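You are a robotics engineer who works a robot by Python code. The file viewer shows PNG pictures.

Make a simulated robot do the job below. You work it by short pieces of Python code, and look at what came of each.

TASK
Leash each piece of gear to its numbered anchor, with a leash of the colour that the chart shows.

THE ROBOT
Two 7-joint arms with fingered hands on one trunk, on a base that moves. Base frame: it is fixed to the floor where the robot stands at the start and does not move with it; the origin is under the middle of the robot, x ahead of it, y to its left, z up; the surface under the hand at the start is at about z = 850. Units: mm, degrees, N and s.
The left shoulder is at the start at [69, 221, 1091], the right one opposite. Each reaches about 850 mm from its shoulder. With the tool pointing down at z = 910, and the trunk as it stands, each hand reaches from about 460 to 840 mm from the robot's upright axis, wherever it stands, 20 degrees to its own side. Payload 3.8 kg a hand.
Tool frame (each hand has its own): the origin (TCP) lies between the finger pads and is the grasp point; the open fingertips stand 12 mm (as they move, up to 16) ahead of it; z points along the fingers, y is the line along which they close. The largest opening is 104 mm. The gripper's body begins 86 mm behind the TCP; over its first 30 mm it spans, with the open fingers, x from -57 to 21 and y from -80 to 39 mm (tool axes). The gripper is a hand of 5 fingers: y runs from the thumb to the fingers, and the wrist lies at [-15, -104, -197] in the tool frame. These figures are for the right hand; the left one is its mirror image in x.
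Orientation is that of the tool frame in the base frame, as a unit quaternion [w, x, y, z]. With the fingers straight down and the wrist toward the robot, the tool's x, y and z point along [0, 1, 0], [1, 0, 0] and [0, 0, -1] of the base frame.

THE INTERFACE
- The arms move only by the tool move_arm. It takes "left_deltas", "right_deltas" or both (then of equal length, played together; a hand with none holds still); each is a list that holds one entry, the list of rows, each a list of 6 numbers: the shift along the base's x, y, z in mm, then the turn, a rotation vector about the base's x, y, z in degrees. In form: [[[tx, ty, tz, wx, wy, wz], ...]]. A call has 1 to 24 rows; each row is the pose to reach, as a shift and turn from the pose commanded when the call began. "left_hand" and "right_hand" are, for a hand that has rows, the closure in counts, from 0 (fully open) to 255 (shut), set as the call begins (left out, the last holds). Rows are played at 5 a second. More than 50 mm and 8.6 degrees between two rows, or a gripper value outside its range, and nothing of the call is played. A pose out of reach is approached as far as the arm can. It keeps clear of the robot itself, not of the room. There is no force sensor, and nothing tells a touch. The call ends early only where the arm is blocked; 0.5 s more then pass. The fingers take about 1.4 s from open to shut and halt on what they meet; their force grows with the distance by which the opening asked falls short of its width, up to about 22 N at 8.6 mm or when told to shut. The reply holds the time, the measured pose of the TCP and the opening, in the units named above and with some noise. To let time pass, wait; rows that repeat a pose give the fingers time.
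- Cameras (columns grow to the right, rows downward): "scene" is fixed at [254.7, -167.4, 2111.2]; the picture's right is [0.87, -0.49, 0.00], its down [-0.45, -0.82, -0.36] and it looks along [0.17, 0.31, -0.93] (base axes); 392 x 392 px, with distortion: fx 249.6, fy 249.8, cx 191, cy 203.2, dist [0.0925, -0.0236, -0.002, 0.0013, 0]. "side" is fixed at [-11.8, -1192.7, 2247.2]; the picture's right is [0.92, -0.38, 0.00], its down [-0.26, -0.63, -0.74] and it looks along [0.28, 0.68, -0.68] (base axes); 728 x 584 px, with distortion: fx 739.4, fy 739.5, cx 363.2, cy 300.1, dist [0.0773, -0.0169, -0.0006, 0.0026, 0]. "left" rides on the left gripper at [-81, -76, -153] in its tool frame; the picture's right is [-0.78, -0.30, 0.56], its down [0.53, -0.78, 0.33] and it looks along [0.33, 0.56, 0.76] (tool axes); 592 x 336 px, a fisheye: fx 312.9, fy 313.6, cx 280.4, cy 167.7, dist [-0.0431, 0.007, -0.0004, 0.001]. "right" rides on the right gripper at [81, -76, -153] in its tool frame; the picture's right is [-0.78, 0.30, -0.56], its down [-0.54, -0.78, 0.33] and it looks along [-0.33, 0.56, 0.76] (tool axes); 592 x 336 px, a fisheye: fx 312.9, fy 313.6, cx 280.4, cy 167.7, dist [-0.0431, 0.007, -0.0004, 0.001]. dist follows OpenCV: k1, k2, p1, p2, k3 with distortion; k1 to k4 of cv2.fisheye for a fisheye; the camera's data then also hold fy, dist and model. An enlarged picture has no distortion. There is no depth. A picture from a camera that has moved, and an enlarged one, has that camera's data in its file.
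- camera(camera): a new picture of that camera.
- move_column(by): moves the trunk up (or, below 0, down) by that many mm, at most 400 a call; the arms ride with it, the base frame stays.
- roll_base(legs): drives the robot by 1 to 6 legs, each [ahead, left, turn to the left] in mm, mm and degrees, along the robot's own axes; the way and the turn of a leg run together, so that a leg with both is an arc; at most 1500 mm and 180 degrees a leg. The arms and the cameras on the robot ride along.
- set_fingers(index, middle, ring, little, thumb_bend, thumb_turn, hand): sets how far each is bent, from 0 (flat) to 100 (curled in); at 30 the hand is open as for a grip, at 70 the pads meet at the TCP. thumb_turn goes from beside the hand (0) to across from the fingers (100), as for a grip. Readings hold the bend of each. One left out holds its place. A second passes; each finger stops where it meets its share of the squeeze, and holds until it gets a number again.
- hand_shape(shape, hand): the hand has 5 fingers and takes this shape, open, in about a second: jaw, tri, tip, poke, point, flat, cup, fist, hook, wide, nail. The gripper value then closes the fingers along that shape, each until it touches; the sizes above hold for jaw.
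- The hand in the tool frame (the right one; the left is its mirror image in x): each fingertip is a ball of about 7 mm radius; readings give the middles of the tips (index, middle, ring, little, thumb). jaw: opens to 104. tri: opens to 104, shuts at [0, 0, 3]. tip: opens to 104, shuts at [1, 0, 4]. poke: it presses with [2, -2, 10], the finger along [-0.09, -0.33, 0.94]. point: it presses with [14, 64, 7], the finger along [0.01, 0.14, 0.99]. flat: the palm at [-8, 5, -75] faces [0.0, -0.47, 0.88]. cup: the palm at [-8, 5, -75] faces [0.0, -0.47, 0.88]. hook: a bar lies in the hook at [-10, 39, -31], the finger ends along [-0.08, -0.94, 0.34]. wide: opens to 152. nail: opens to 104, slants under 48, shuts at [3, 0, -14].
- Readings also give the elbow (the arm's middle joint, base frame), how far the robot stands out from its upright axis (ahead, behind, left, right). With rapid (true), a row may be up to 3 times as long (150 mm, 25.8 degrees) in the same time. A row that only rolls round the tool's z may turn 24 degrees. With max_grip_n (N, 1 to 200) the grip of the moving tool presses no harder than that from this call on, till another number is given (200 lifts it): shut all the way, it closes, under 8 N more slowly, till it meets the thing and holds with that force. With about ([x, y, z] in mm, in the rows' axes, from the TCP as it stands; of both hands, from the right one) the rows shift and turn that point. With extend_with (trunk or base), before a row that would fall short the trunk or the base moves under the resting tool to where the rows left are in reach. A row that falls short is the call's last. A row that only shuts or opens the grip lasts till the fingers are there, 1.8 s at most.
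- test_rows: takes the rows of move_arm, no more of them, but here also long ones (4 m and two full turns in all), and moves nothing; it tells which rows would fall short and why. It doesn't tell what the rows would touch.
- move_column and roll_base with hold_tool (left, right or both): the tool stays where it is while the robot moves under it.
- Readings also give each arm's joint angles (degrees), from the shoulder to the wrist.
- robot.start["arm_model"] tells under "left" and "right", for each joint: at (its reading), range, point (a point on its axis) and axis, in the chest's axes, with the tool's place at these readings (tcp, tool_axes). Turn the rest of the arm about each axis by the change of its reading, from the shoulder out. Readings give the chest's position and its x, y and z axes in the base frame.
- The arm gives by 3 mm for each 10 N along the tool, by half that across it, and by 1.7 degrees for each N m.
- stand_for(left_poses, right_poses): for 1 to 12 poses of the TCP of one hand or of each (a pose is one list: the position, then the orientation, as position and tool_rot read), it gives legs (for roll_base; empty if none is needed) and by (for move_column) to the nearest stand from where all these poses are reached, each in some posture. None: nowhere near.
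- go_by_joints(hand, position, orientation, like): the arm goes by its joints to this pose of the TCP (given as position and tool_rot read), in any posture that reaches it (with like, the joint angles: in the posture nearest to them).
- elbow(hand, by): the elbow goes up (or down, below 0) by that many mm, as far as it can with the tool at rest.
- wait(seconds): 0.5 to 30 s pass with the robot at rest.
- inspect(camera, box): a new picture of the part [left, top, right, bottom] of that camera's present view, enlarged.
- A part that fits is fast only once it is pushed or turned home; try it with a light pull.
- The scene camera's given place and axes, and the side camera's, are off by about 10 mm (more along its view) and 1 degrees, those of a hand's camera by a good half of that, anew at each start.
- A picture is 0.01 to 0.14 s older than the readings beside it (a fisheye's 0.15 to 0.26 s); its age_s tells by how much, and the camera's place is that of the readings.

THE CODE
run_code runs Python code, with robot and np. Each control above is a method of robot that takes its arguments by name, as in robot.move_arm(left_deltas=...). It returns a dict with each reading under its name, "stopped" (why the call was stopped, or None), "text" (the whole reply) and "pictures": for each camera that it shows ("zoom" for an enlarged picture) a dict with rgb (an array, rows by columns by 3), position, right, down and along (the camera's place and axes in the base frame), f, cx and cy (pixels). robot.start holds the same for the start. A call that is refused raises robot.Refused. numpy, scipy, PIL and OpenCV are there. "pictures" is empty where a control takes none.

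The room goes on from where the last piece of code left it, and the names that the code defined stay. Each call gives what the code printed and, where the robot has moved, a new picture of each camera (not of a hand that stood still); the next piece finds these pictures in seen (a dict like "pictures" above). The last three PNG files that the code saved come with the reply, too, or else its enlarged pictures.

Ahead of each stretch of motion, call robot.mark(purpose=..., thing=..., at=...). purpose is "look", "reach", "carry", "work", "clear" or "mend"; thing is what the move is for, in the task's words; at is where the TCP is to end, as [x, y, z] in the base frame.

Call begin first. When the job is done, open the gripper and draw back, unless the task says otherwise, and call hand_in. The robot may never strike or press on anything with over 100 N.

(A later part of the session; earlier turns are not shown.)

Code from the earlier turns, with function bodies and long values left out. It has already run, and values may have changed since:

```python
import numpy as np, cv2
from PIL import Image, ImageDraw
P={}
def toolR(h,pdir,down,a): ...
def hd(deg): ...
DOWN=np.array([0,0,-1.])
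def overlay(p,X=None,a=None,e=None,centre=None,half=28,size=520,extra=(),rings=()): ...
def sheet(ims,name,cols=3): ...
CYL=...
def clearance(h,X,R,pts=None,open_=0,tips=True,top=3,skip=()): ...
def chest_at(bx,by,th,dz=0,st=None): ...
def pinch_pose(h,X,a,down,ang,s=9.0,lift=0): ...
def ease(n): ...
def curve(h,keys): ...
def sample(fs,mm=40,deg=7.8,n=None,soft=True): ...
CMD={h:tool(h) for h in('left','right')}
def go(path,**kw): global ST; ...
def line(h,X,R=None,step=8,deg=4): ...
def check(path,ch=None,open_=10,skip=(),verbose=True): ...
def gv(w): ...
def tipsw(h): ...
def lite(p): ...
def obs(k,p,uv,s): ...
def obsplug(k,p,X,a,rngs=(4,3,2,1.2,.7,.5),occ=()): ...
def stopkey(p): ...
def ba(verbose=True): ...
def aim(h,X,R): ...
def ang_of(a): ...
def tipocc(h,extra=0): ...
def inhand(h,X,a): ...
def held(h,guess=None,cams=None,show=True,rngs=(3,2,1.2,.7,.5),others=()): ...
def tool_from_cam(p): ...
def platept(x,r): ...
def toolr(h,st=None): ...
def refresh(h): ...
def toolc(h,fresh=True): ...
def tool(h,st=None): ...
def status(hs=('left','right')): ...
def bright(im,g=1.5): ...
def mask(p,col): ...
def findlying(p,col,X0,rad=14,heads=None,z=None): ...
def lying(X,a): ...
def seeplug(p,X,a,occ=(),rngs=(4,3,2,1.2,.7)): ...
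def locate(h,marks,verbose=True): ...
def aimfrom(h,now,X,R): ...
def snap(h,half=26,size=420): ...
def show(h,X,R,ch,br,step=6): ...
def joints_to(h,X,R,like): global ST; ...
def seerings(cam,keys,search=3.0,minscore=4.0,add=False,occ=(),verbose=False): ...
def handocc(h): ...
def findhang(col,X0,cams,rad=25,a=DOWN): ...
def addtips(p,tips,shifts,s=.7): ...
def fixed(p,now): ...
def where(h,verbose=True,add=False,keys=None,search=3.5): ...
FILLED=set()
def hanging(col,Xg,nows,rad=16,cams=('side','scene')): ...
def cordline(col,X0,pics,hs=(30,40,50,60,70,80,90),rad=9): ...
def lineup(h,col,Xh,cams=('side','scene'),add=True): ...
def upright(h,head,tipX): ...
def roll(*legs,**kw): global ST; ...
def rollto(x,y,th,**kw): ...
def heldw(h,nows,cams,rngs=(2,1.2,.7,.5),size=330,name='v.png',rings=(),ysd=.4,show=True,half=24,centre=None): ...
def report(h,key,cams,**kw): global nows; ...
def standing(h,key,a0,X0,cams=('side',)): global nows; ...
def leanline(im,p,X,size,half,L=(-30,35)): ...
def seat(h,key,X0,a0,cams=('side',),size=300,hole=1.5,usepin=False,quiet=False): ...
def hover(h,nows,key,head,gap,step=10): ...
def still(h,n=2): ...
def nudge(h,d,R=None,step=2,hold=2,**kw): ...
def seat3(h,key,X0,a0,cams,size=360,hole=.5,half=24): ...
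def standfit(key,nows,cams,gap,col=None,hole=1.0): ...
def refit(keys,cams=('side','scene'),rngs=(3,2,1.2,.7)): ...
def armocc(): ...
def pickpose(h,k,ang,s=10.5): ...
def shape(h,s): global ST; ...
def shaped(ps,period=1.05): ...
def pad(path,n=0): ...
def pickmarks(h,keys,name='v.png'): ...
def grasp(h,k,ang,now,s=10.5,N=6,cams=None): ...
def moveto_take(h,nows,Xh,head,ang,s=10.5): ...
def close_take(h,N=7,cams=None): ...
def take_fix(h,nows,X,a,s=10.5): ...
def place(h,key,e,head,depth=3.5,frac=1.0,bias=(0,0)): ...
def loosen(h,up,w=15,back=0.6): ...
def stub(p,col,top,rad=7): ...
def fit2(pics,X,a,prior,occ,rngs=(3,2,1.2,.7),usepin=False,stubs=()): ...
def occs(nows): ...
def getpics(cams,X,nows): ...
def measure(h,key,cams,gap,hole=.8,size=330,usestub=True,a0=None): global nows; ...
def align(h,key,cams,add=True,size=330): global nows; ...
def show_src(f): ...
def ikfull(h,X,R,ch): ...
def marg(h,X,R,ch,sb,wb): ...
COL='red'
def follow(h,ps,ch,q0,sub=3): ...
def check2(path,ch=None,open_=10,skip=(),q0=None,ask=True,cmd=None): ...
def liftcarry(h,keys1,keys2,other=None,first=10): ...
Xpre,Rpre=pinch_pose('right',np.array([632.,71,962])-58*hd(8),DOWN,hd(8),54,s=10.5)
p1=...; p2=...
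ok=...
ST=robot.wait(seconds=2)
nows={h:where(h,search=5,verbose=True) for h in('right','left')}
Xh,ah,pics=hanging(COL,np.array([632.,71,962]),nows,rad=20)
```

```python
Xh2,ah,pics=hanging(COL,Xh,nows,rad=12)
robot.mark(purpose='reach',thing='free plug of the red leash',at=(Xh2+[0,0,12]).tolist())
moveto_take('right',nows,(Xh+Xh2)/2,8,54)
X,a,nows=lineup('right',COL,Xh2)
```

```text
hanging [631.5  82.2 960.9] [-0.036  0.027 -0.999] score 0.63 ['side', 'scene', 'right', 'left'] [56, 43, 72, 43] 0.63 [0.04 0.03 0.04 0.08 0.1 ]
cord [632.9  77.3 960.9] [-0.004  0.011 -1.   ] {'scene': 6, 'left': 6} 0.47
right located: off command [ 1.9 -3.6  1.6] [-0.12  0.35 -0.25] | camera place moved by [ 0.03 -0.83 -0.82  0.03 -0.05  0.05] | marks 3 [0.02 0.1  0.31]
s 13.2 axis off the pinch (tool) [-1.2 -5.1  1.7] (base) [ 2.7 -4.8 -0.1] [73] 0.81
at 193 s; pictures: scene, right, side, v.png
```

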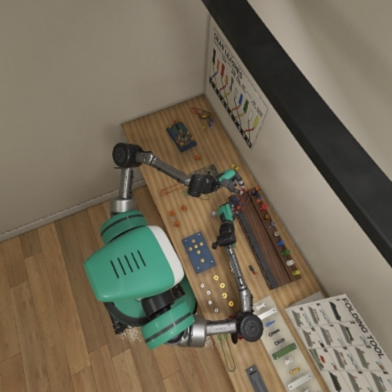

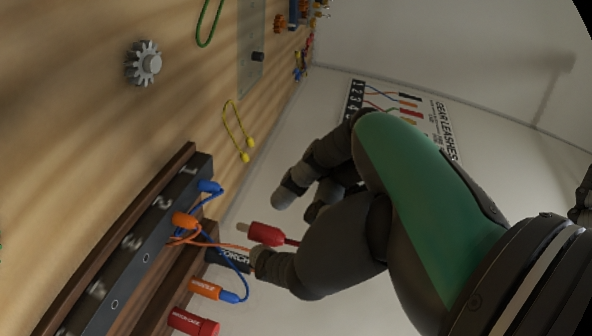

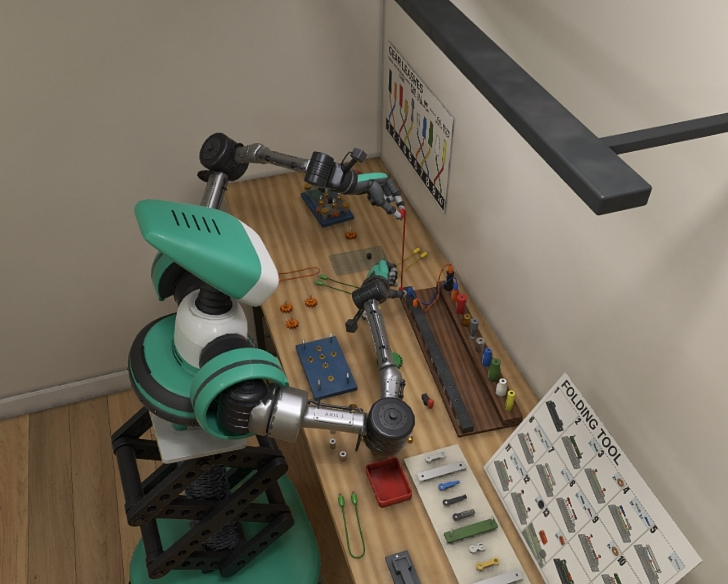

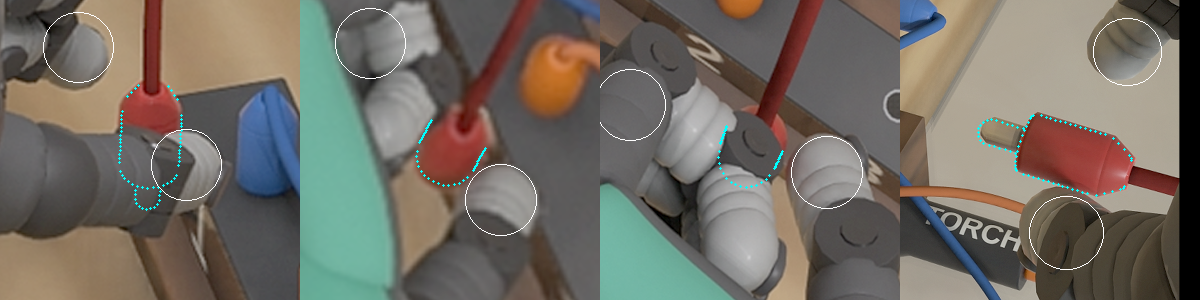

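```python
ST=robot.wait(seconds=2.2)
X,a,nows=lineup('right',COL,X)
```

```text
cord [632.7  76.3 960.9] [-0.003  0.003 -1.   ] {'scene': 5, 'left': 7} 0.93
right located: off command [ 1.9 -3.7  1.5] [-0.09  0.35 -0.23] | camera place moved by [ 0.05 -0.9  -0.87  0.07 -0.05  0.08] | marks 3 [0.03 0.08 0.34]
s 13.2 axis off the pinch (tool) [-1.  -5.8  1.4] (base) [ 2.5 -5.6 -0. ] [74] 0.85
at 196 s; pictures: scene, side, v.png
```

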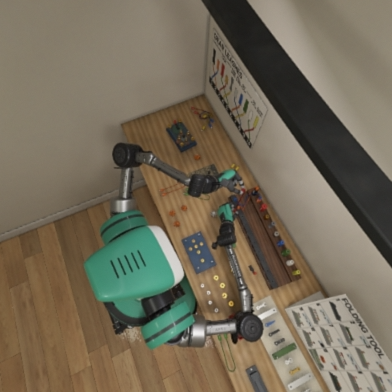

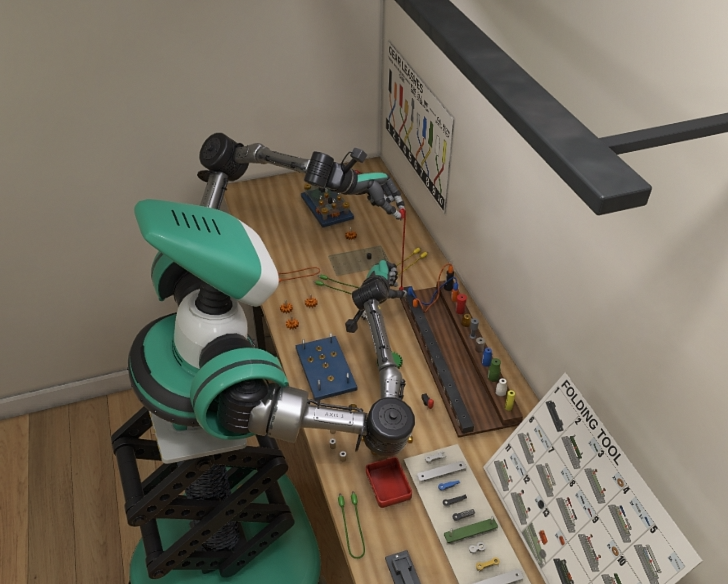

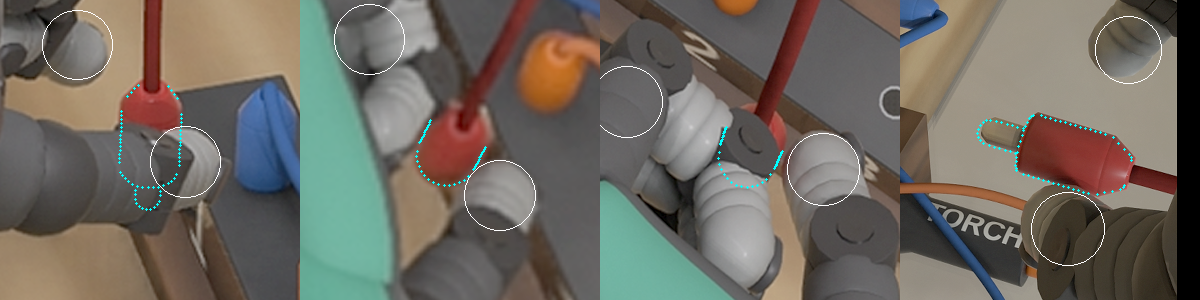

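```python
take_fix('right',nows,X,a)
Xg,ag=close_take('right')
sheet([Image.open('v1.png')],'v.png',1); status(['right'])
```

```text
shift [ 2.7 -7.  -2.8]
[[0.0, 10.3, 4.3], [0.7, -11.6, 1.6]] 9.7
right plug: face [8.37 0.95 9.24] s 10.1 axis at [0.2 1.2 3.3] angle 53.9 skew -1.4 | n [64] rms 0.88 sd [0.51 0.31 0.12] bias [0.09]
right cmd [628.4  78.1 971.9] read off [ 1.8 -4.2  2.1] [-0.3  0.2 -0.2] cam off [ 1.6 -1.6  1. ] [-0.1  0.4 -0.3] w 9.7 q [88, 33, -74, 113, 50, -48, -30] elbow [398, -354, 1036]
at 198 s; pictures: scene, right, side, v1.png, v.png
```

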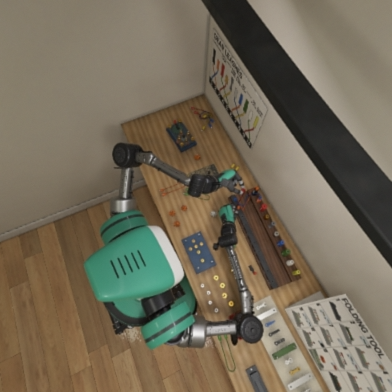

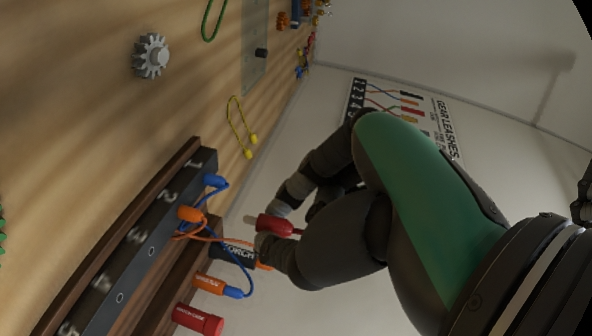

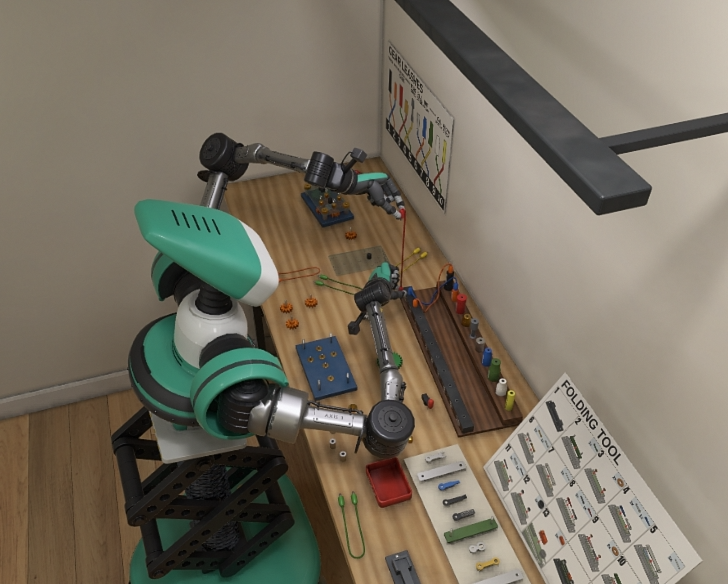

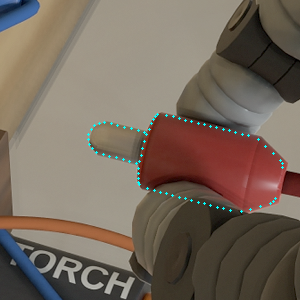

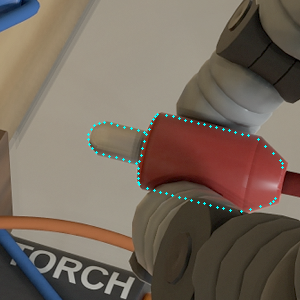

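```python
def highmarg(h,X,R,ch,q0):
    """margin of the best posture in the family of q0 (j1, j3 near their values; same wrist branch)"""
    s=ikfull(h,X,R,ch)
    if s is None: return None
    Q=s['Q'].reshape(-1,7); M=s['M'].ravel(); q0=np.array(q0)
    ok=(np.abs(Q[:,2]-q0[2])<60)&(np.sign(Q[:,5])==np.sign(q0[5]))&(np.abs(Q[:,0]-q0[0])<70)
    if not ok.any(): return None
    i=np.where(ok,M,-999).argmax(); return round(M[i]),Q[i].round(0).astype(int).tolist()
qL=[-45,130,60,110,40,-60,150]; qR=ST['right_joint angles']
for by in(-70,-100,-130):
    ch=chest_at(72+.072*by,by,0); print('base',by)
    for k in('A3','A4'):
        print(' ',k,highmarg('left',*upright('left',-33,P[k]+[0,0,-3]),ch,qL))
    for k in('G4','G5'):
        print(' ',k,highmarg('right',*upright('right',-4,P[k]+[0,0,-3]),ch,qR))
    print('  Y1a',highmarg('left',*pickpose('left','Y1a',-45),ch,[-30,80,55,100,80,-60,-60]),'Y1b',highmarg('left',*pickpose('left','Y1b',-45),ch,[-30,80,55,100,80,-60,-60]))
for hd_ in(-20,-10,-4,4,12):
    Xt,Rt=upright('right',hd_,P['G4']+[0,0,-3]); print(hd_,clearance('right',Xt,Rt,open_=12,tips=True,top=4,skip=('G4',)),clearance('right',Xt+[0,0,3],Rt,open_=24,tips=True,top=3,skip=('G4',)))
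```

```text
base -70
  A3 (6, [-59, 137, 56, 119, 29, -72, 166])
  A4 (2, [-61, 145, 60, 118, 32, -78, 169])
  G4 (44, [97, 21, -90, 79, 51, -31, -25])
  G5 (53, [99, 30, -88, 87, 57, -32, -30])
  Y1a (9, [-53, 136, 24, 64, -155, -23, -145]) Y1b (8, [-54, 139, 26, 64, -156, -20, -143])
base -100
  A3 (7, [-57, 132, 53, 121, 27, -69, 165])
  A4 (4, [-60, 140, 57, 119, 30, -75, 168])
  G4 (39, [97, 16, -90, 75, 50, -31, -24])
  G5 (48, [99, 25, -88, 83, 55, -33, -27])
  Y1a (10, [-55, 137, 22, 57, -151, -28, -147]) Y1b (7, [-56, 140, 23, 58, -151, -25, -146])
base -130
  A3 (9, [-54, 128, 50, 121, 26, -65, 163])
  A4 (6, [-58, 135, 55, 121, 28, -71, 166])
  G4 (33, [97, 10, -90, 70, 49, -32, -23])
  G5 (43, [99, 20, -89, 79, 53, -34, -26])
  Y1a (7, [-58, 140, 16, 49, -143, -36, -150]) Y1b (7, [-59, 140, 20, 51, -148, -31, -147])
-20 [(-3.1, 'G3', 'indexDIP'), (11.9, 'G5', 'thumbd'), (35.2, 'shelf', 'thumbtip'), (41.4, 'pG2', 'indexPIP')] [(-6.0, 'G3', 'indexDIP'), (8.1, 'G5', 'thumbd'), (38.1, 'shelf', 'thumbtip')]
-10 [(1.0, 'G3', 'indexDIP'), (6.6, 'G5', 'thumbIP'), (35.2, 'shelf', 'thumbtip'), (48.1, 'green shaft', 'cam')] [(-2.3, 'G3', 'indexDIP'), (3.4, 'G5', 'thumbd'), (38.1, 'shelf', 'thumbtip')]
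-4 [(2.9, 'G5', 'thumbIP'), (3.9, 'G3', 'indexDIP'), (35.2, 'shelf', 'thumbtip'), (49.4, 'G6', 'thumbIP')] [(-0.4, 'G5', 'thumbIP'), (1.0, 'G3', 'indexDIP'), (38.1, 'shelf', 'thumbtip')]
4 [(-1.5, 'G5', 'thumbIP'), (8.1, 'G3', 'indexDIP'), (35.2, 'shelf', 'thumbtip'), (47.1, 'G6', 'thumbIP')] [(-5.4, 'G5', 'thumbIP'), (3.7, 'G3', 'indextip'), (38.1, 'shelf', 'thumbtip')]
12 [(-4.7, 'G5', 'thumbIP'), (10.3, 'G3', 'indextip'), (35.2, 'shelf', 'thumbtip'), (44.0, 'G6', 'thumbp')] [(-7.6, 'G5', 'thumbIP'), (5.5, 'G3', 'indextip'), (38.1, 'shelf', 'thumbtip')]
at 198 s; pictures: none, as the robot has not moved
```

```python
robot.mark(purpose='carry',thing='red leash plug to the compass',at=(P['G4']+[0,0,25]).tolist())
rollto(65,-100,0); status()
HEAD=-5
Xt,Rt=upright('right',HEAD,P['G4']+[0,0,9]); Xc=Xt-np.array([2.3,-3.3,.3])
fr=curve('right',[(0,*CMD['right'],None),(.55,np.array([Xc[0]-45,Xc[1]-1,985]),Rt),(.82,Xc+[-6,0,32],Rt),(1,Xc,Rt)])
fl=curve('left',[(0,*CMD['left'],None),(.3,CMD['left'][0]+[28,30,-45],(-49,45)),(1,np.array([706.,118,1035]),(-46,45))])
path=pad(sample({'right':fr,'left':fl},mm=24),2)
check2(path,open_=0,skip=('G4',))
print([round(np.linalg.norm(a[0]-b[0])) for a,b in zip(path['left'],path['right'])])
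```

```text
base [65.3, -100.8, -0.2] stopped None
left cmd [ 612.   -19.2 1215. ] read off [2.9 0.2 0.6] [ 0.1  0.2 -0.4] cam off [0.7 0.3 0.1] [ 0.2  0.4 -0.5] w 3.8 q [-30, 134, 81, 110, 82, -76, 122] elbow [289, 311, 1253]
right cmd [622.4 -26.1 971.9] read off [ 0.9 -0.9  1.6] [-0.2  0.2 -0.2] cam off [2.1 0.2 1.3] [-0.1  0.3 -0.1] w 9.1 q [88, 33, -74, 113, 50, -48, -30] elbow [392, -456, 1036]
right 14 rows; margin 33 at 0 err 0.0 step 5 end q [88, 14, -75, 76, 44, -40, -32] elbow [420.0, -367.0, 1028.0] clear ((13.8, 'G5', 'thumbIP'), 11) body 204
left 14 rows; margin 15 at 0 err 0.0 step 2 end q [-47, 116, 67, 112, 57, -55, 121] elbow [277.0, 368.0, 1160.0] clear ((113.9, 'pG1', 'indexm'), 11) body 95
between arms ((46.2, 'thumbtip', 'palm'), 5)
robot: every row is in reach
[234, 216, 200, 186, 175, 167, 163, 163, 165, 168, 174, 178, 178, 178]
at 200 s; pictures: scene, right, left, side
```

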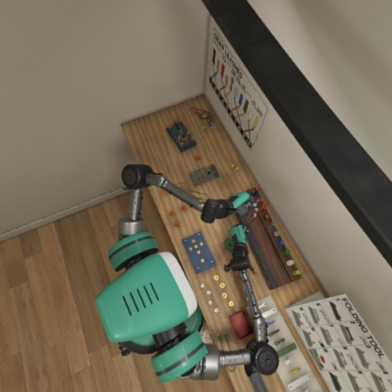

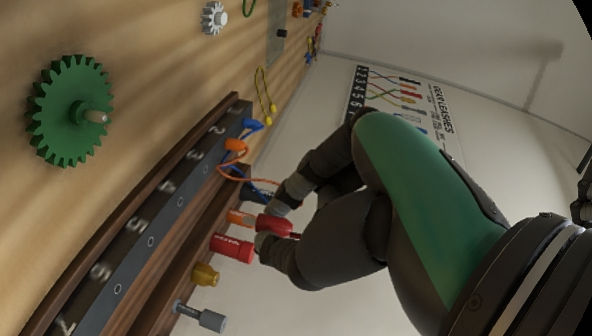

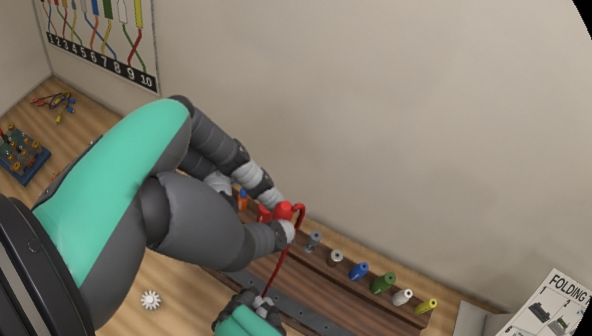

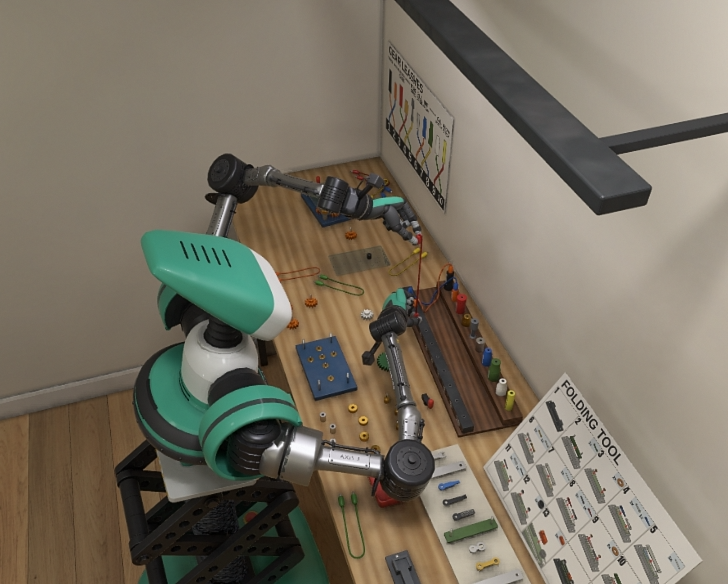

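```python
Xc=Xt-np.array([1.6,-.5,.3])
fr=curve('right',[(0,*CMD['right'],None),(.55,np.array([Xc[0]-45,Xc[1]-1,985]),Rt),(.82,Xc+[-6,0,32],Rt),(1,Xc,Rt)])
fl=curve('left',[(0,*CMD['left'],None),(.35,CMD['left'][0]+[60,55,-55],(-49,45)),(1,np.array([722.,132,1035]),(-46,45))])
path=pad(sample({'right':fr,'left':fl},mm=24),2)
check2(path,open_=0,skip=('G4',),ask=False)
print([round(np.linalg.norm(a[0]-b[0])) for a,b in zip(path['left'],path['right'])])
go(path); status()
e=align('right','G4',['right','side'])
```

```text
right 15 rows; margin 32 at 0 err 0.0 step 4 end q [88, 14, -75, 76, 45, -40, -32] elbow [420.0, -369.0, 1028.0] clear ((11.3, 'G5', 'thumbIP'), 12) body 203
left 15 rows; margin 15 at 0 err 0.0 step 2 end q [-48, 117, 67, 108, 58, -53, 118] elbow [280.0, 367.0, 1159.0] clear ((107.6, 'pG1', 'indexm'), 12) body 98
between arms ((54.7, 'thumbtip', 'litMCP'), 6)
[236, 221, 208, 196, 185, 176, 168, 164, 165, 168, 172, 181, 186, 186, 186]
left cmd [ 722.  132. 1035.] read off [-0.3  0.1  0.8] [-0.4  0.4 -0.5] cam off [0.1 0.2 0.5] [-0.1  0.6 -0.4] w 4.0 q [-48, 117, 67, 107, 60, -52, 117] elbow [282, 367, 1160]
right cmd [776.3 -15.3 936.1] read off [ 3.1 -0.2  0.4] [-0.2  0.5  0.2] cam off [3.2 1.6 2.1] [-0.1  0.5  0.2] w 7.6 q [88, 14, -75, 75, 46, -40, -33] elbow [423, -366, 1031]
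right located: off command [2.5 1.2 0.6] [-0.12  0.56  0.16] | camera place moved by [-0.62 -0.35 -1.52  0.01  0.04 -0.05] | marks 4 [0.   0.02 0.01 0.04]
right plug s 10.6 axis at [1.4 0.3 1.5] angle 53.2 skew 0.2 [63, 14] 0.68 [0.53, 0.02] | tip-socket [-1.19  1.51  8.84] [0.005 0.023]
at 204 s; pictures: scene, right, left, side, v.png
```

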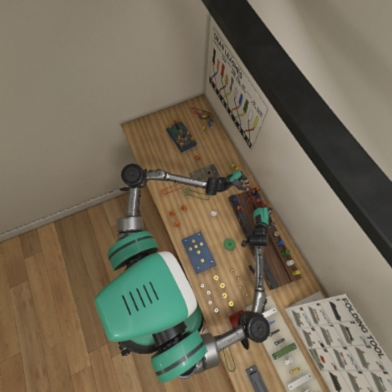

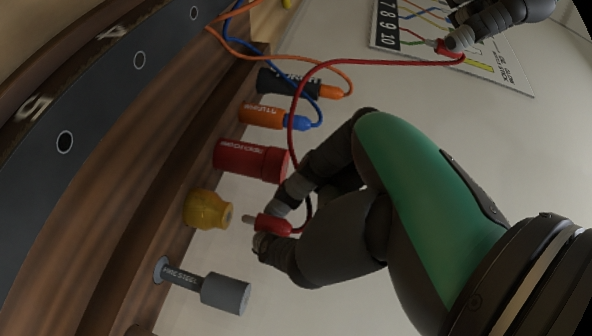

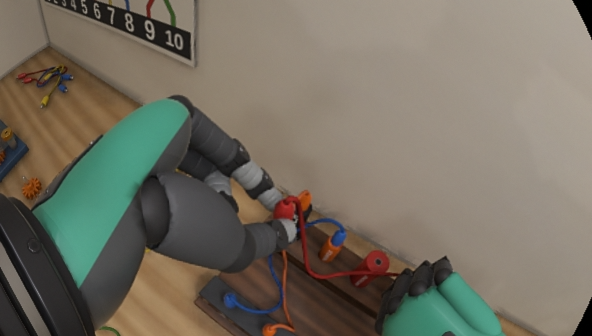

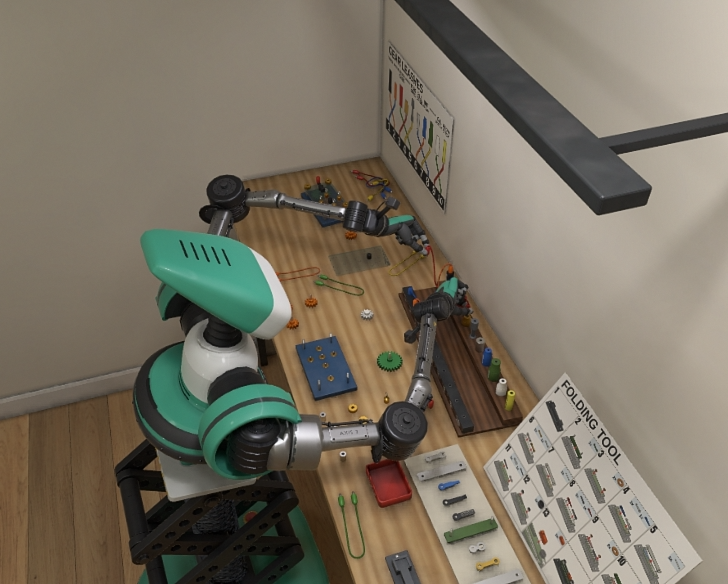

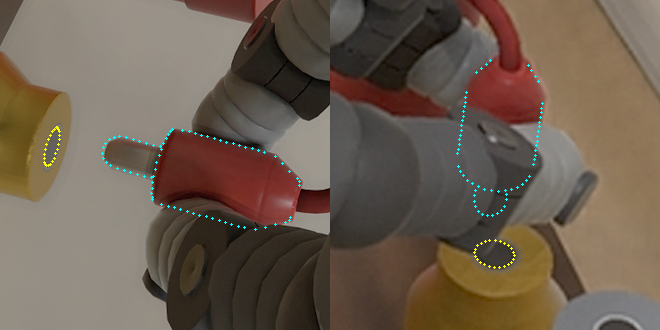

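```python
hover('right',nows,'G4',HEAD,1.5)
e=align('right','G4',['right','side']); status(['right'])
```

```text
right located: off command [1.6 1.5 2.1] [ 0.09  0.3  -0.31] | camera place moved by [ 0.03  0.19  0.08 -0.08 -0.06  0.05] | marks 4 [0.01 0.02 0.02 0.05]
right plug s 10.7 axis at [1.4 0.3 1.5] angle 53.2 skew 0.1 [63, 14] 0.78 [0.52, 0.0] | tip-socket [-0.86  0.3   2.98] [0.004 0.003]
right cmd [777.6 -16.3 928.8] read off [-0.1 -0.6  2.4] [-0.   0.2 -0.3] cam off [1.6 1.3 2.1] [ 0.2  0.4 -0.4] w 7.6 q [88, 14, -76, 75, 47, -40, -35] elbow [421, -365, 1029]
at 205 s; pictures: scene, right, side, v.png
```

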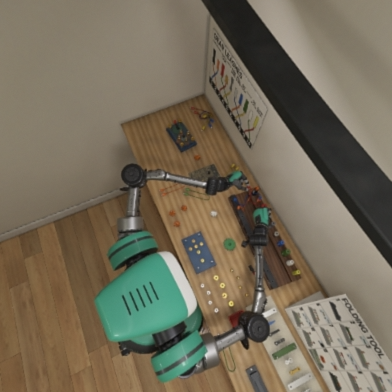

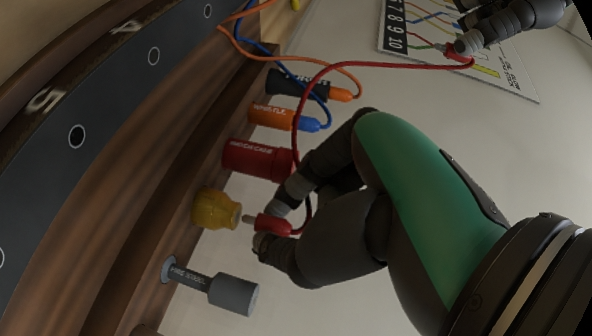

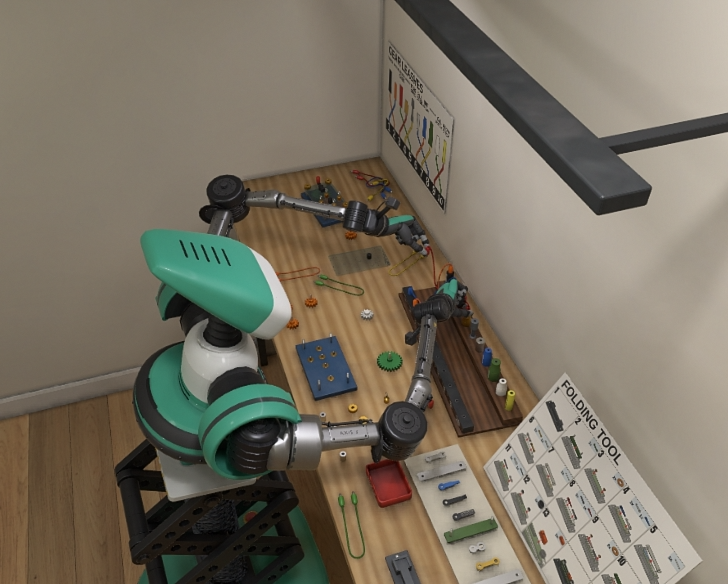

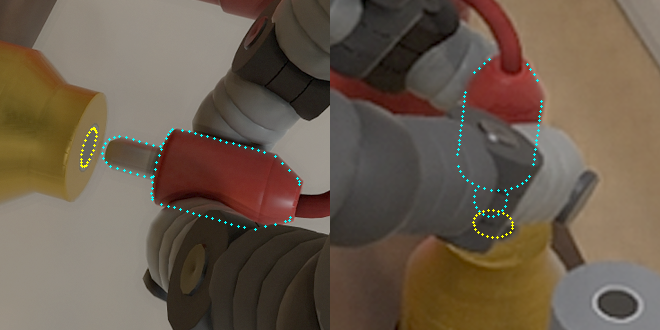

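```python
robot.mark(purpose='work',thing='red leash plug into the compass',at=(CMD['right'][0]+[0,0,-7]).tolist())
c=CMD['right']; d=np.array([1.0,-.4,0])
go({'right':[(c[0]+d+[0,0,z],c[1]) for z in(-.8,-2.4,-4.4,-6.0,-6.7,-6.7,-6.7)]})
X,a=measure('right','G4',['right','side'],8.0); status(['right'])
```

```text
G4 face-socket [-0.2 -0.5  8.2] axis [0.034 0.019] | pinch-socket [ 1.9 -0.3 18.2] s 9.9 axis-pinch [-2.5 -0.4 -0.1] | hand off [1.1 0.9 3.3] [42, 15] stubs 1 0.65 [0.54, 0.04]
right cmd [778.6 -16.7 922.1] read off [ 0.9 -1.2  3.3] [ 0.1  0.2 -0.3] cam off [0.9 0.5 3.9] [ 0.2  0.3 -0.2] w 7.5 q [88, 14, -76, 74, 46, -39, -35] elbow [418, -366, 1027]
at 207 s; pictures: scene, right, side, v.png
```

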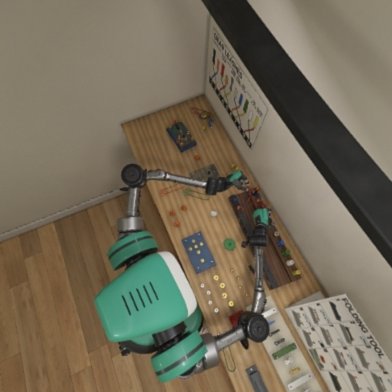

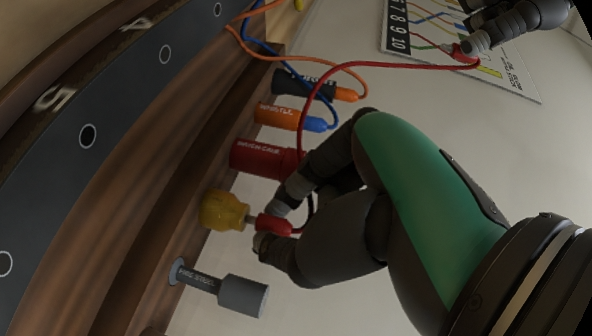

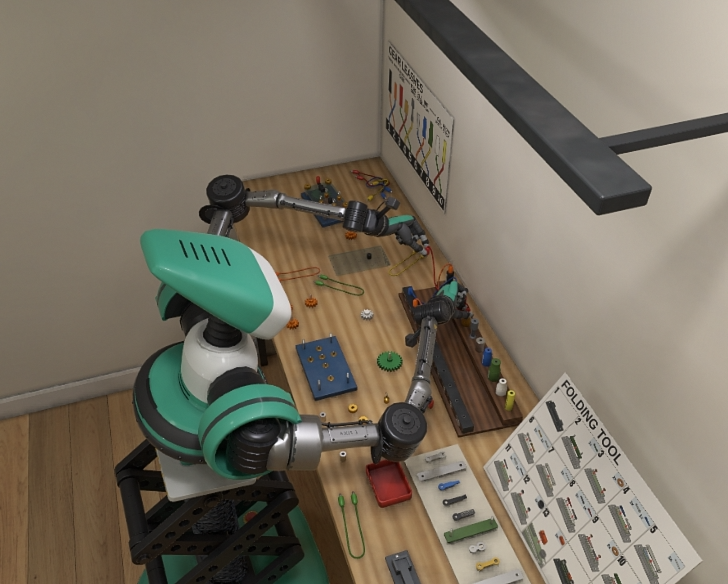

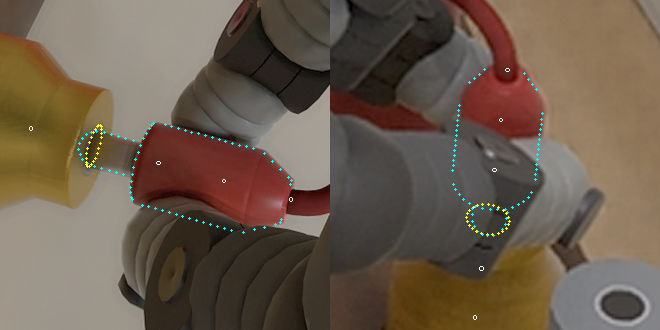

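```python
loosen('right',np.array([-2.8,-.2,14.2]),w=15,back=0.8)
X,a=measure('right','G4',['right','side'],8.0); status(['right'])
```

```text
G4 face-socket [1.9 0.2 7.2] axis [-0.071  0.005] | pinch-socket [ 0.6 -0.5 31.6] s 24.2 axis-pinch [ 3.   0.5 -0.2] | hand off [2.6 0.9 1.7] [55, 2] stubs 1 0.68 [-1.21, 0.09]
right cmd [775.8 -16.9 937.1] read off [ 3.1 -0.2  1.5] [-0.   0.2 -0.3] cam off [2.6 0.9 2.5] [ 0.2  0.3 -0.4] w 14.9 q [89, 14, -75, 75, 47, -41, -35] elbow [421, -366, 1031]
at 210 s; pictures: scene, right, side, v.png
```

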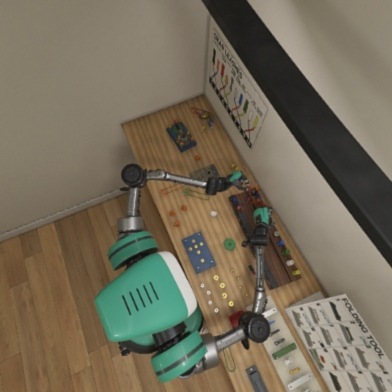

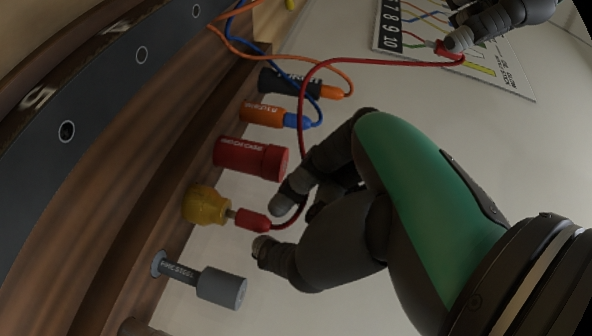

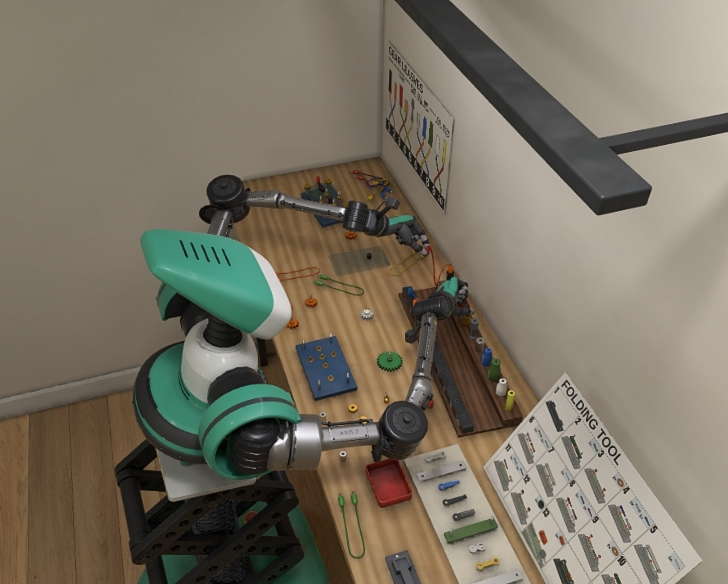

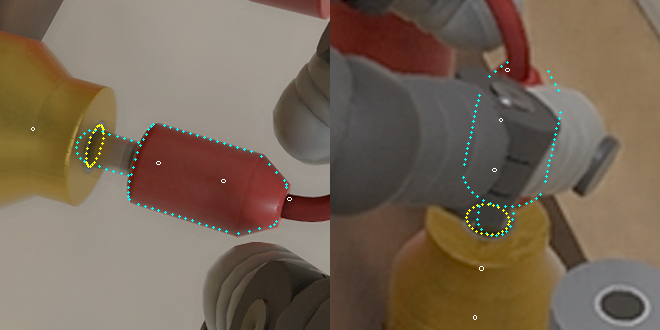

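```python
nudge('right',np.array([1.7,.5,-1.9]),hold=1)
go({'right':still('right',1)},right_hand=255,max_grip_n=10)
print(ST['right_fingertips'][::4],ST['right_grip_width'])
C0=CMD['right'][0].copy()
nudge('right',np.array([0.2,-1.0,-8.5]),step=2.5,hold=2)
X,a=measure('right','G4',['right','side'],6.0)
print(ST['right_fingertips'][::4],ST['right_grip_width'])
```

```text
[[-0.1, 8.2, 4.5], [0.5, -9.3, 3.2]] 2.6
G4 face-socket [ 0.4 -0.3  4.6] axis [ 0.029 -0.005] | pinch-socket [ 0.6 -0.3 27. ] s 22.4 axis-pinch [-0.9  0.  -0. ] | hand off [0.7 1.6 7.5] [49, 2] stubs 1 0.55 [0.17, 0.04]
[[1.1, 9.0, 4.9], [-0.6, -9.4, 3.5]] 1.1
at 213 s; pictures: scene, right, side, v.png
```

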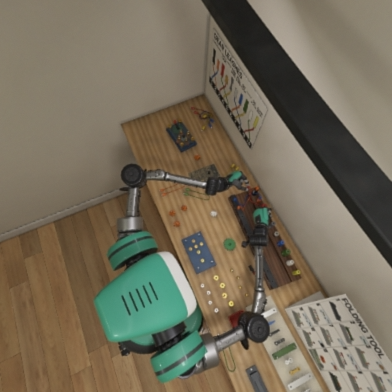

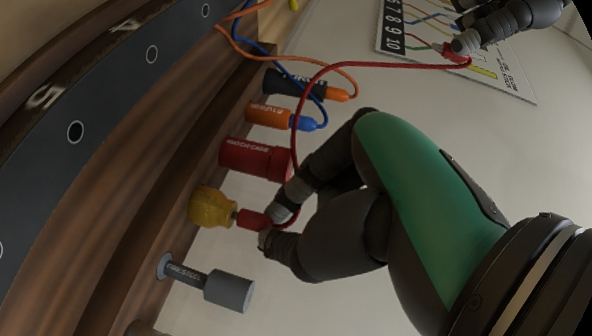

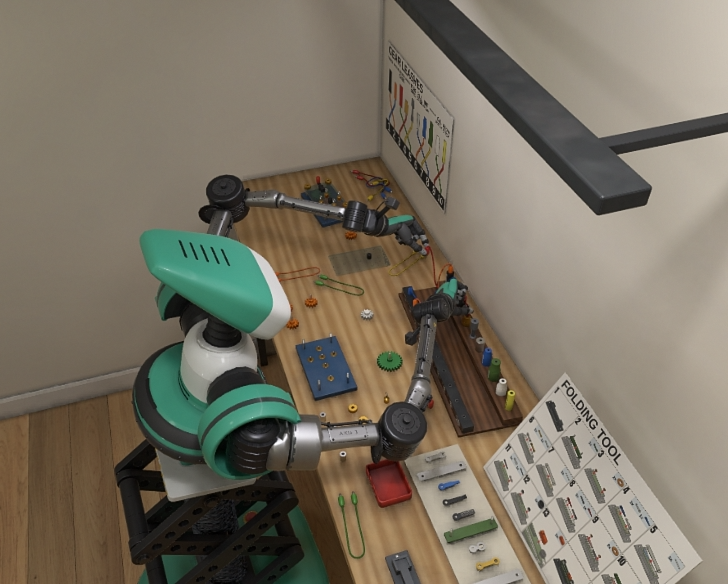

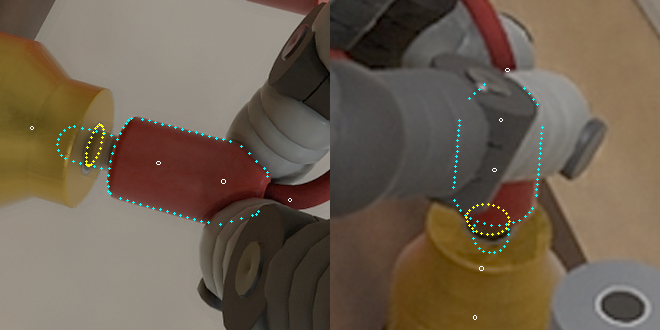

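```python
nudge('right',np.array([1.0,-.4,-7.6]),step=2.0,hold=2)
X,a=measure('right','G4',['right','side'],.5,hole=1.5)
print(ST['right_fingertips'][::4],ST['right_grip_width'],CMD['right'][0]-C0)
```

```text
G4 face-socket [-0.3 -0.7  0.7] axis [-0.015 -0.01 ] | pinch-socket [ 1.  -0.4 21.8] s 21.2 axis-pinch [-1.  -0.1  0. ] | hand off [0.1 1.9 9.9] [41, 0] stubs 1 0.61 [1.97, -0.04]
[[1.1, 9.0, 4.9], [-1.8, -8.9, 2.3]] 1.1 [  1.2  -1.4 -16.1]
at 215 s; pictures: scene, right, side, v.png
```

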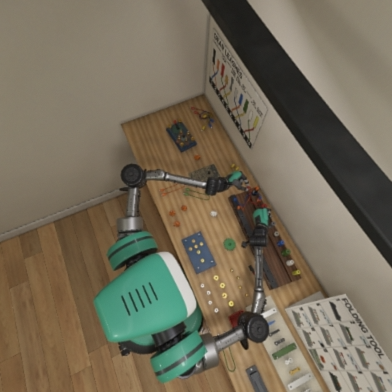

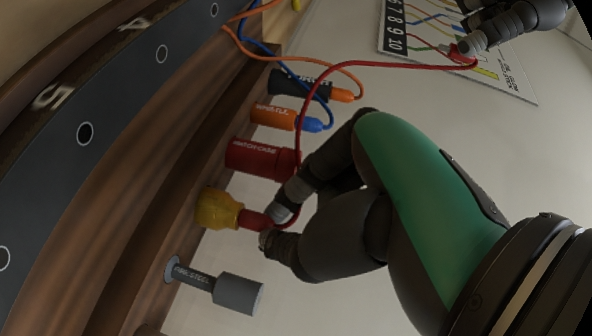

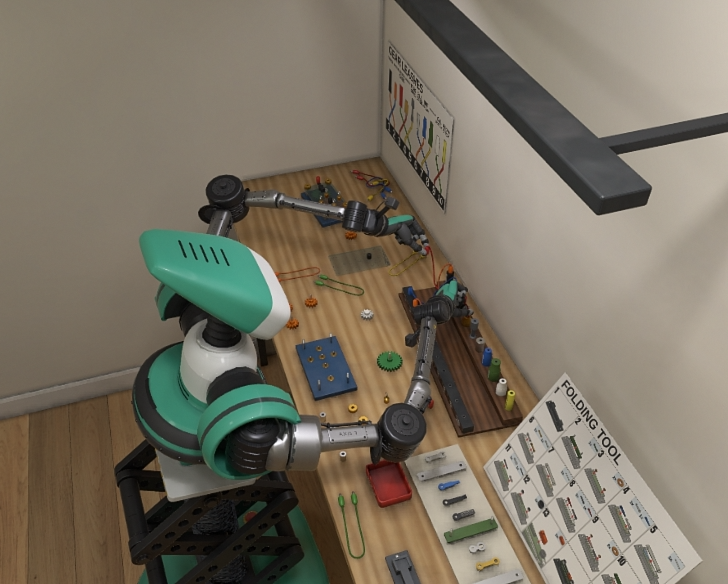

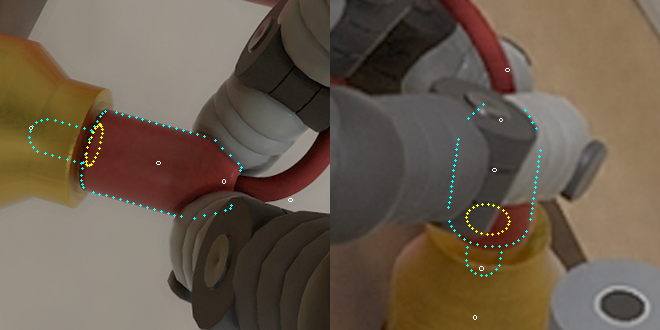

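```python
open('lib22.py','a').write('''
def finish(h,key,cams,extra,back,w=17):
    """the last of the press, then ease off by back (from the present command) and open"""
    X0,R0=CMD[h]; ps=[(X0+[0,0,-extra],R0)]*2 if extra else []; A=X0+[0,0,-extra]
    ps+=[(A+(X0+back-A)*t,R0) for t in(.35,.75,1)]
    go({h:ps}); robot.mark(purpose='clear',thing=COL+' leash plug',at=(CMD[h][0]+[-25,0,40]).tolist())
    go({h:still(h,1)},**{h+'_hand':gv(w)},max_grip_n=6)
    FILLED.add(key); CYL['p'+key]=(P[key][0],P[key][1],6.5,P[key][2]+24)
    return measure(h,key,cams,.5,hole=1.5)
''')
exec(open('lib22.py').read())
X,a=finish('right','G4',['right','side'],1.5,np.array([-2.6,1.0,9.0]))
```

```text
G4 face-socket [-0.2 -0.3  0.2] axis [-0.045 -0.023] | pinch-socket [ 0.4 -1.4 22.9] s 22.7 axis-pinch [ 0.4  1.6 -0.1] | hand off [ 2.2 -0.1  2. ] [55, 1] stubs 1 0.57 [1.88, -0.06]
at 217 s; pictures: scene, right, side, v.png
```

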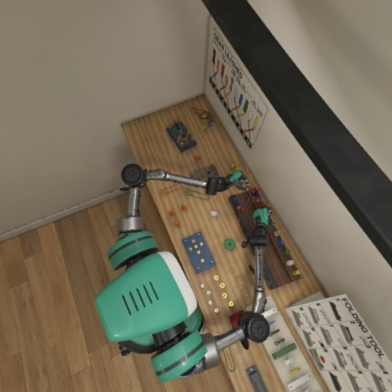

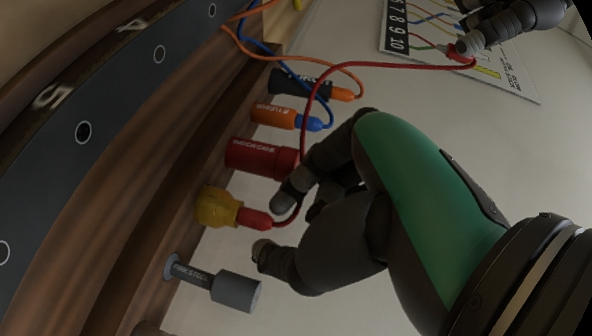

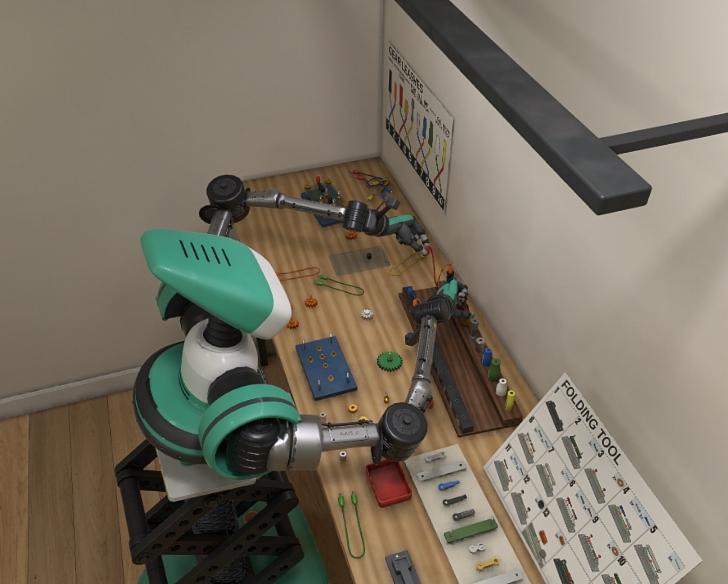

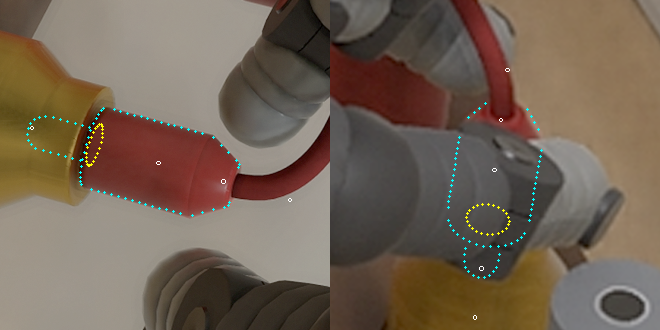

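```python
open('lib22.py','a').write('''
def swapover(key,head,wait,off,gap=8,gkey=None,whead=8):
    """the right hand leaves the gear for its waiting place, the left takes its plug over the anchor"""
    Xr,Rr=CMD['right']; Rw=toolR('right',DOWN,hd(whead),54); wait=np.array(wait,float)
    mid=np.array([Xr[0]-105,(Xr[1]*.62+wait[1]*.38),max(Xr[2]+40,1005)])
    pr=sample({'right':curve('right',[(0,Xr,Rr),(.25,Xr+[-30,2,22],Rr),(.6,mid,Rr),(1,wait,Rw)])},mm=32)['right']
    Xt,Rt=upright('left',head,P[key]+[0,0,gap]); Xc=Xt-np.array(off)
    pl=sample({'left':curve('left',[(0,*CMD['left'],None),(.6,Xc+[0,10,62],Rt),(1,Xc,Rt)])},mm=22)['left']
    path=pad({'right':pr,'left':[CMD['left']]*max(0,len(pr)-4)+pl},2); check2(path,open_=4,skip=('p'+gkey,gkey))
    return path
''')
exec(open('lib22.py').read())
Xl,al=heldw('left',{'left':where('left')},['left','side','right'],rngs=(3,2,1.2,.7),size=300)
HEAD=-32
path=swapover('A3',HEAD,[597,-135,1000],[1.5,0,.5],gkey='G4')
```

```text
left located: off command [0.4 1.2 1.2] [-0.23  0.47 -0.49] | camera place moved by [ 0.22 -0.3  -0.38 -0.03 -0.01  0.01] | marks 1 [0.02]
left plug: face [ 4.99  2.95 14.89] s 11.6 axis at [-3.3  2.8  6.8] angle -45.6 skew 0.8 | n [25, 32, 51] rms 0.93 sd [0.05 0.06 0.05] bias [ 0.01 -0.2  -0.08]
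right 16 rows; margin 18 at 8 err 0.0 step 9 end q [86, 55, -66, 126, 66, -46, -41] elbow [321.0, -546.0, 1049.0] clear ((18.4, 'G5', 'thumbIP'), 0) body 182
left 16 rows; margin 8 at 15 err 0.0 step 9 end q [-56, 133, 57, 120, 36, -73, 164] elbow [346.0, 316.0, 1156.0] clear ((17.7, 'pA2', 'midPIP'), 13) body 210
between arms ((89.5, 'thumbIP', 'MCPs'), 1)
robot: every row is in reach
at 217 s; pictures: scene, side, v.png
```

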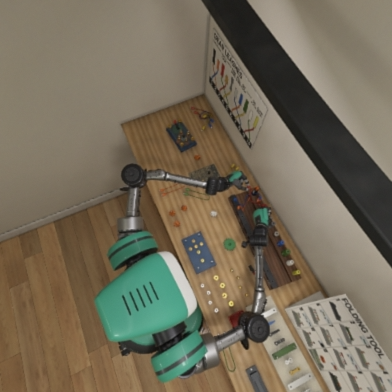

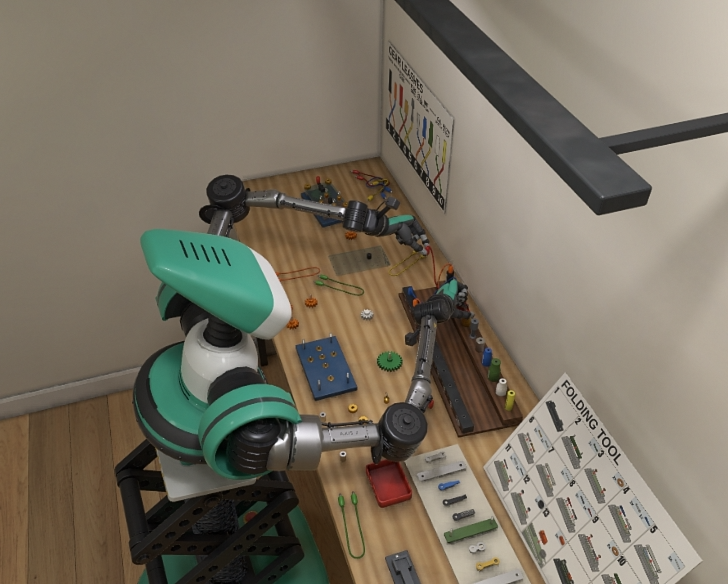

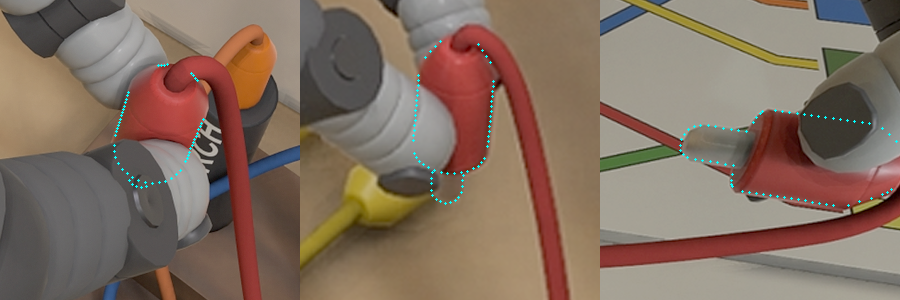

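```python
robot.mark(purpose='carry',thing='red leash plug to anchor 3',at=path['left'][-1][0].tolist())
go(path); status()
e=align('left','A3',['left','side','right'])
```

```text
left cmd [670.4  51.3 910.7] read off [0.9 1.9 2.4] [-0.2  0.1 -0.8] cam off [0.9 3.9 1. ] [-0.   0.2 -0.7] w 5.8 q [-60, 131, 61, 120, 35, -73, 162] elbow [345, 325, 1144]
right cmd [ 597. -135. 1000.] read off [ 1.7 -2.8  2. ] [-0.2  0.2 -0.4] cam off [ 2.4 -2.8  4.5] [-0.   0.3 -0.3] w 18.9 q [87, 56, -67, 126, 67, -46, -41] elbow [321, -547, 1054]
left located: off command [1.4 2.7 1.5] [-0.05  0.16 -0.65] | camera place moved by [ 0.48 -1.14  0.48 -0.01 -0.05  0.02] | marks 6 [0.06 0.04 0.05 0.06 0.08 0.06]
left plug s 10.3 axis at [-4.   2.2  7.6] angle -47.2 skew 0.1 [26, 26, 45] 0.75 [-1.65, 0.02] | tip-socket [-0.17  1.67 10.21] [-0.031  0.004]
at 221 s; pictures: scene, right, left, side, v.png
```

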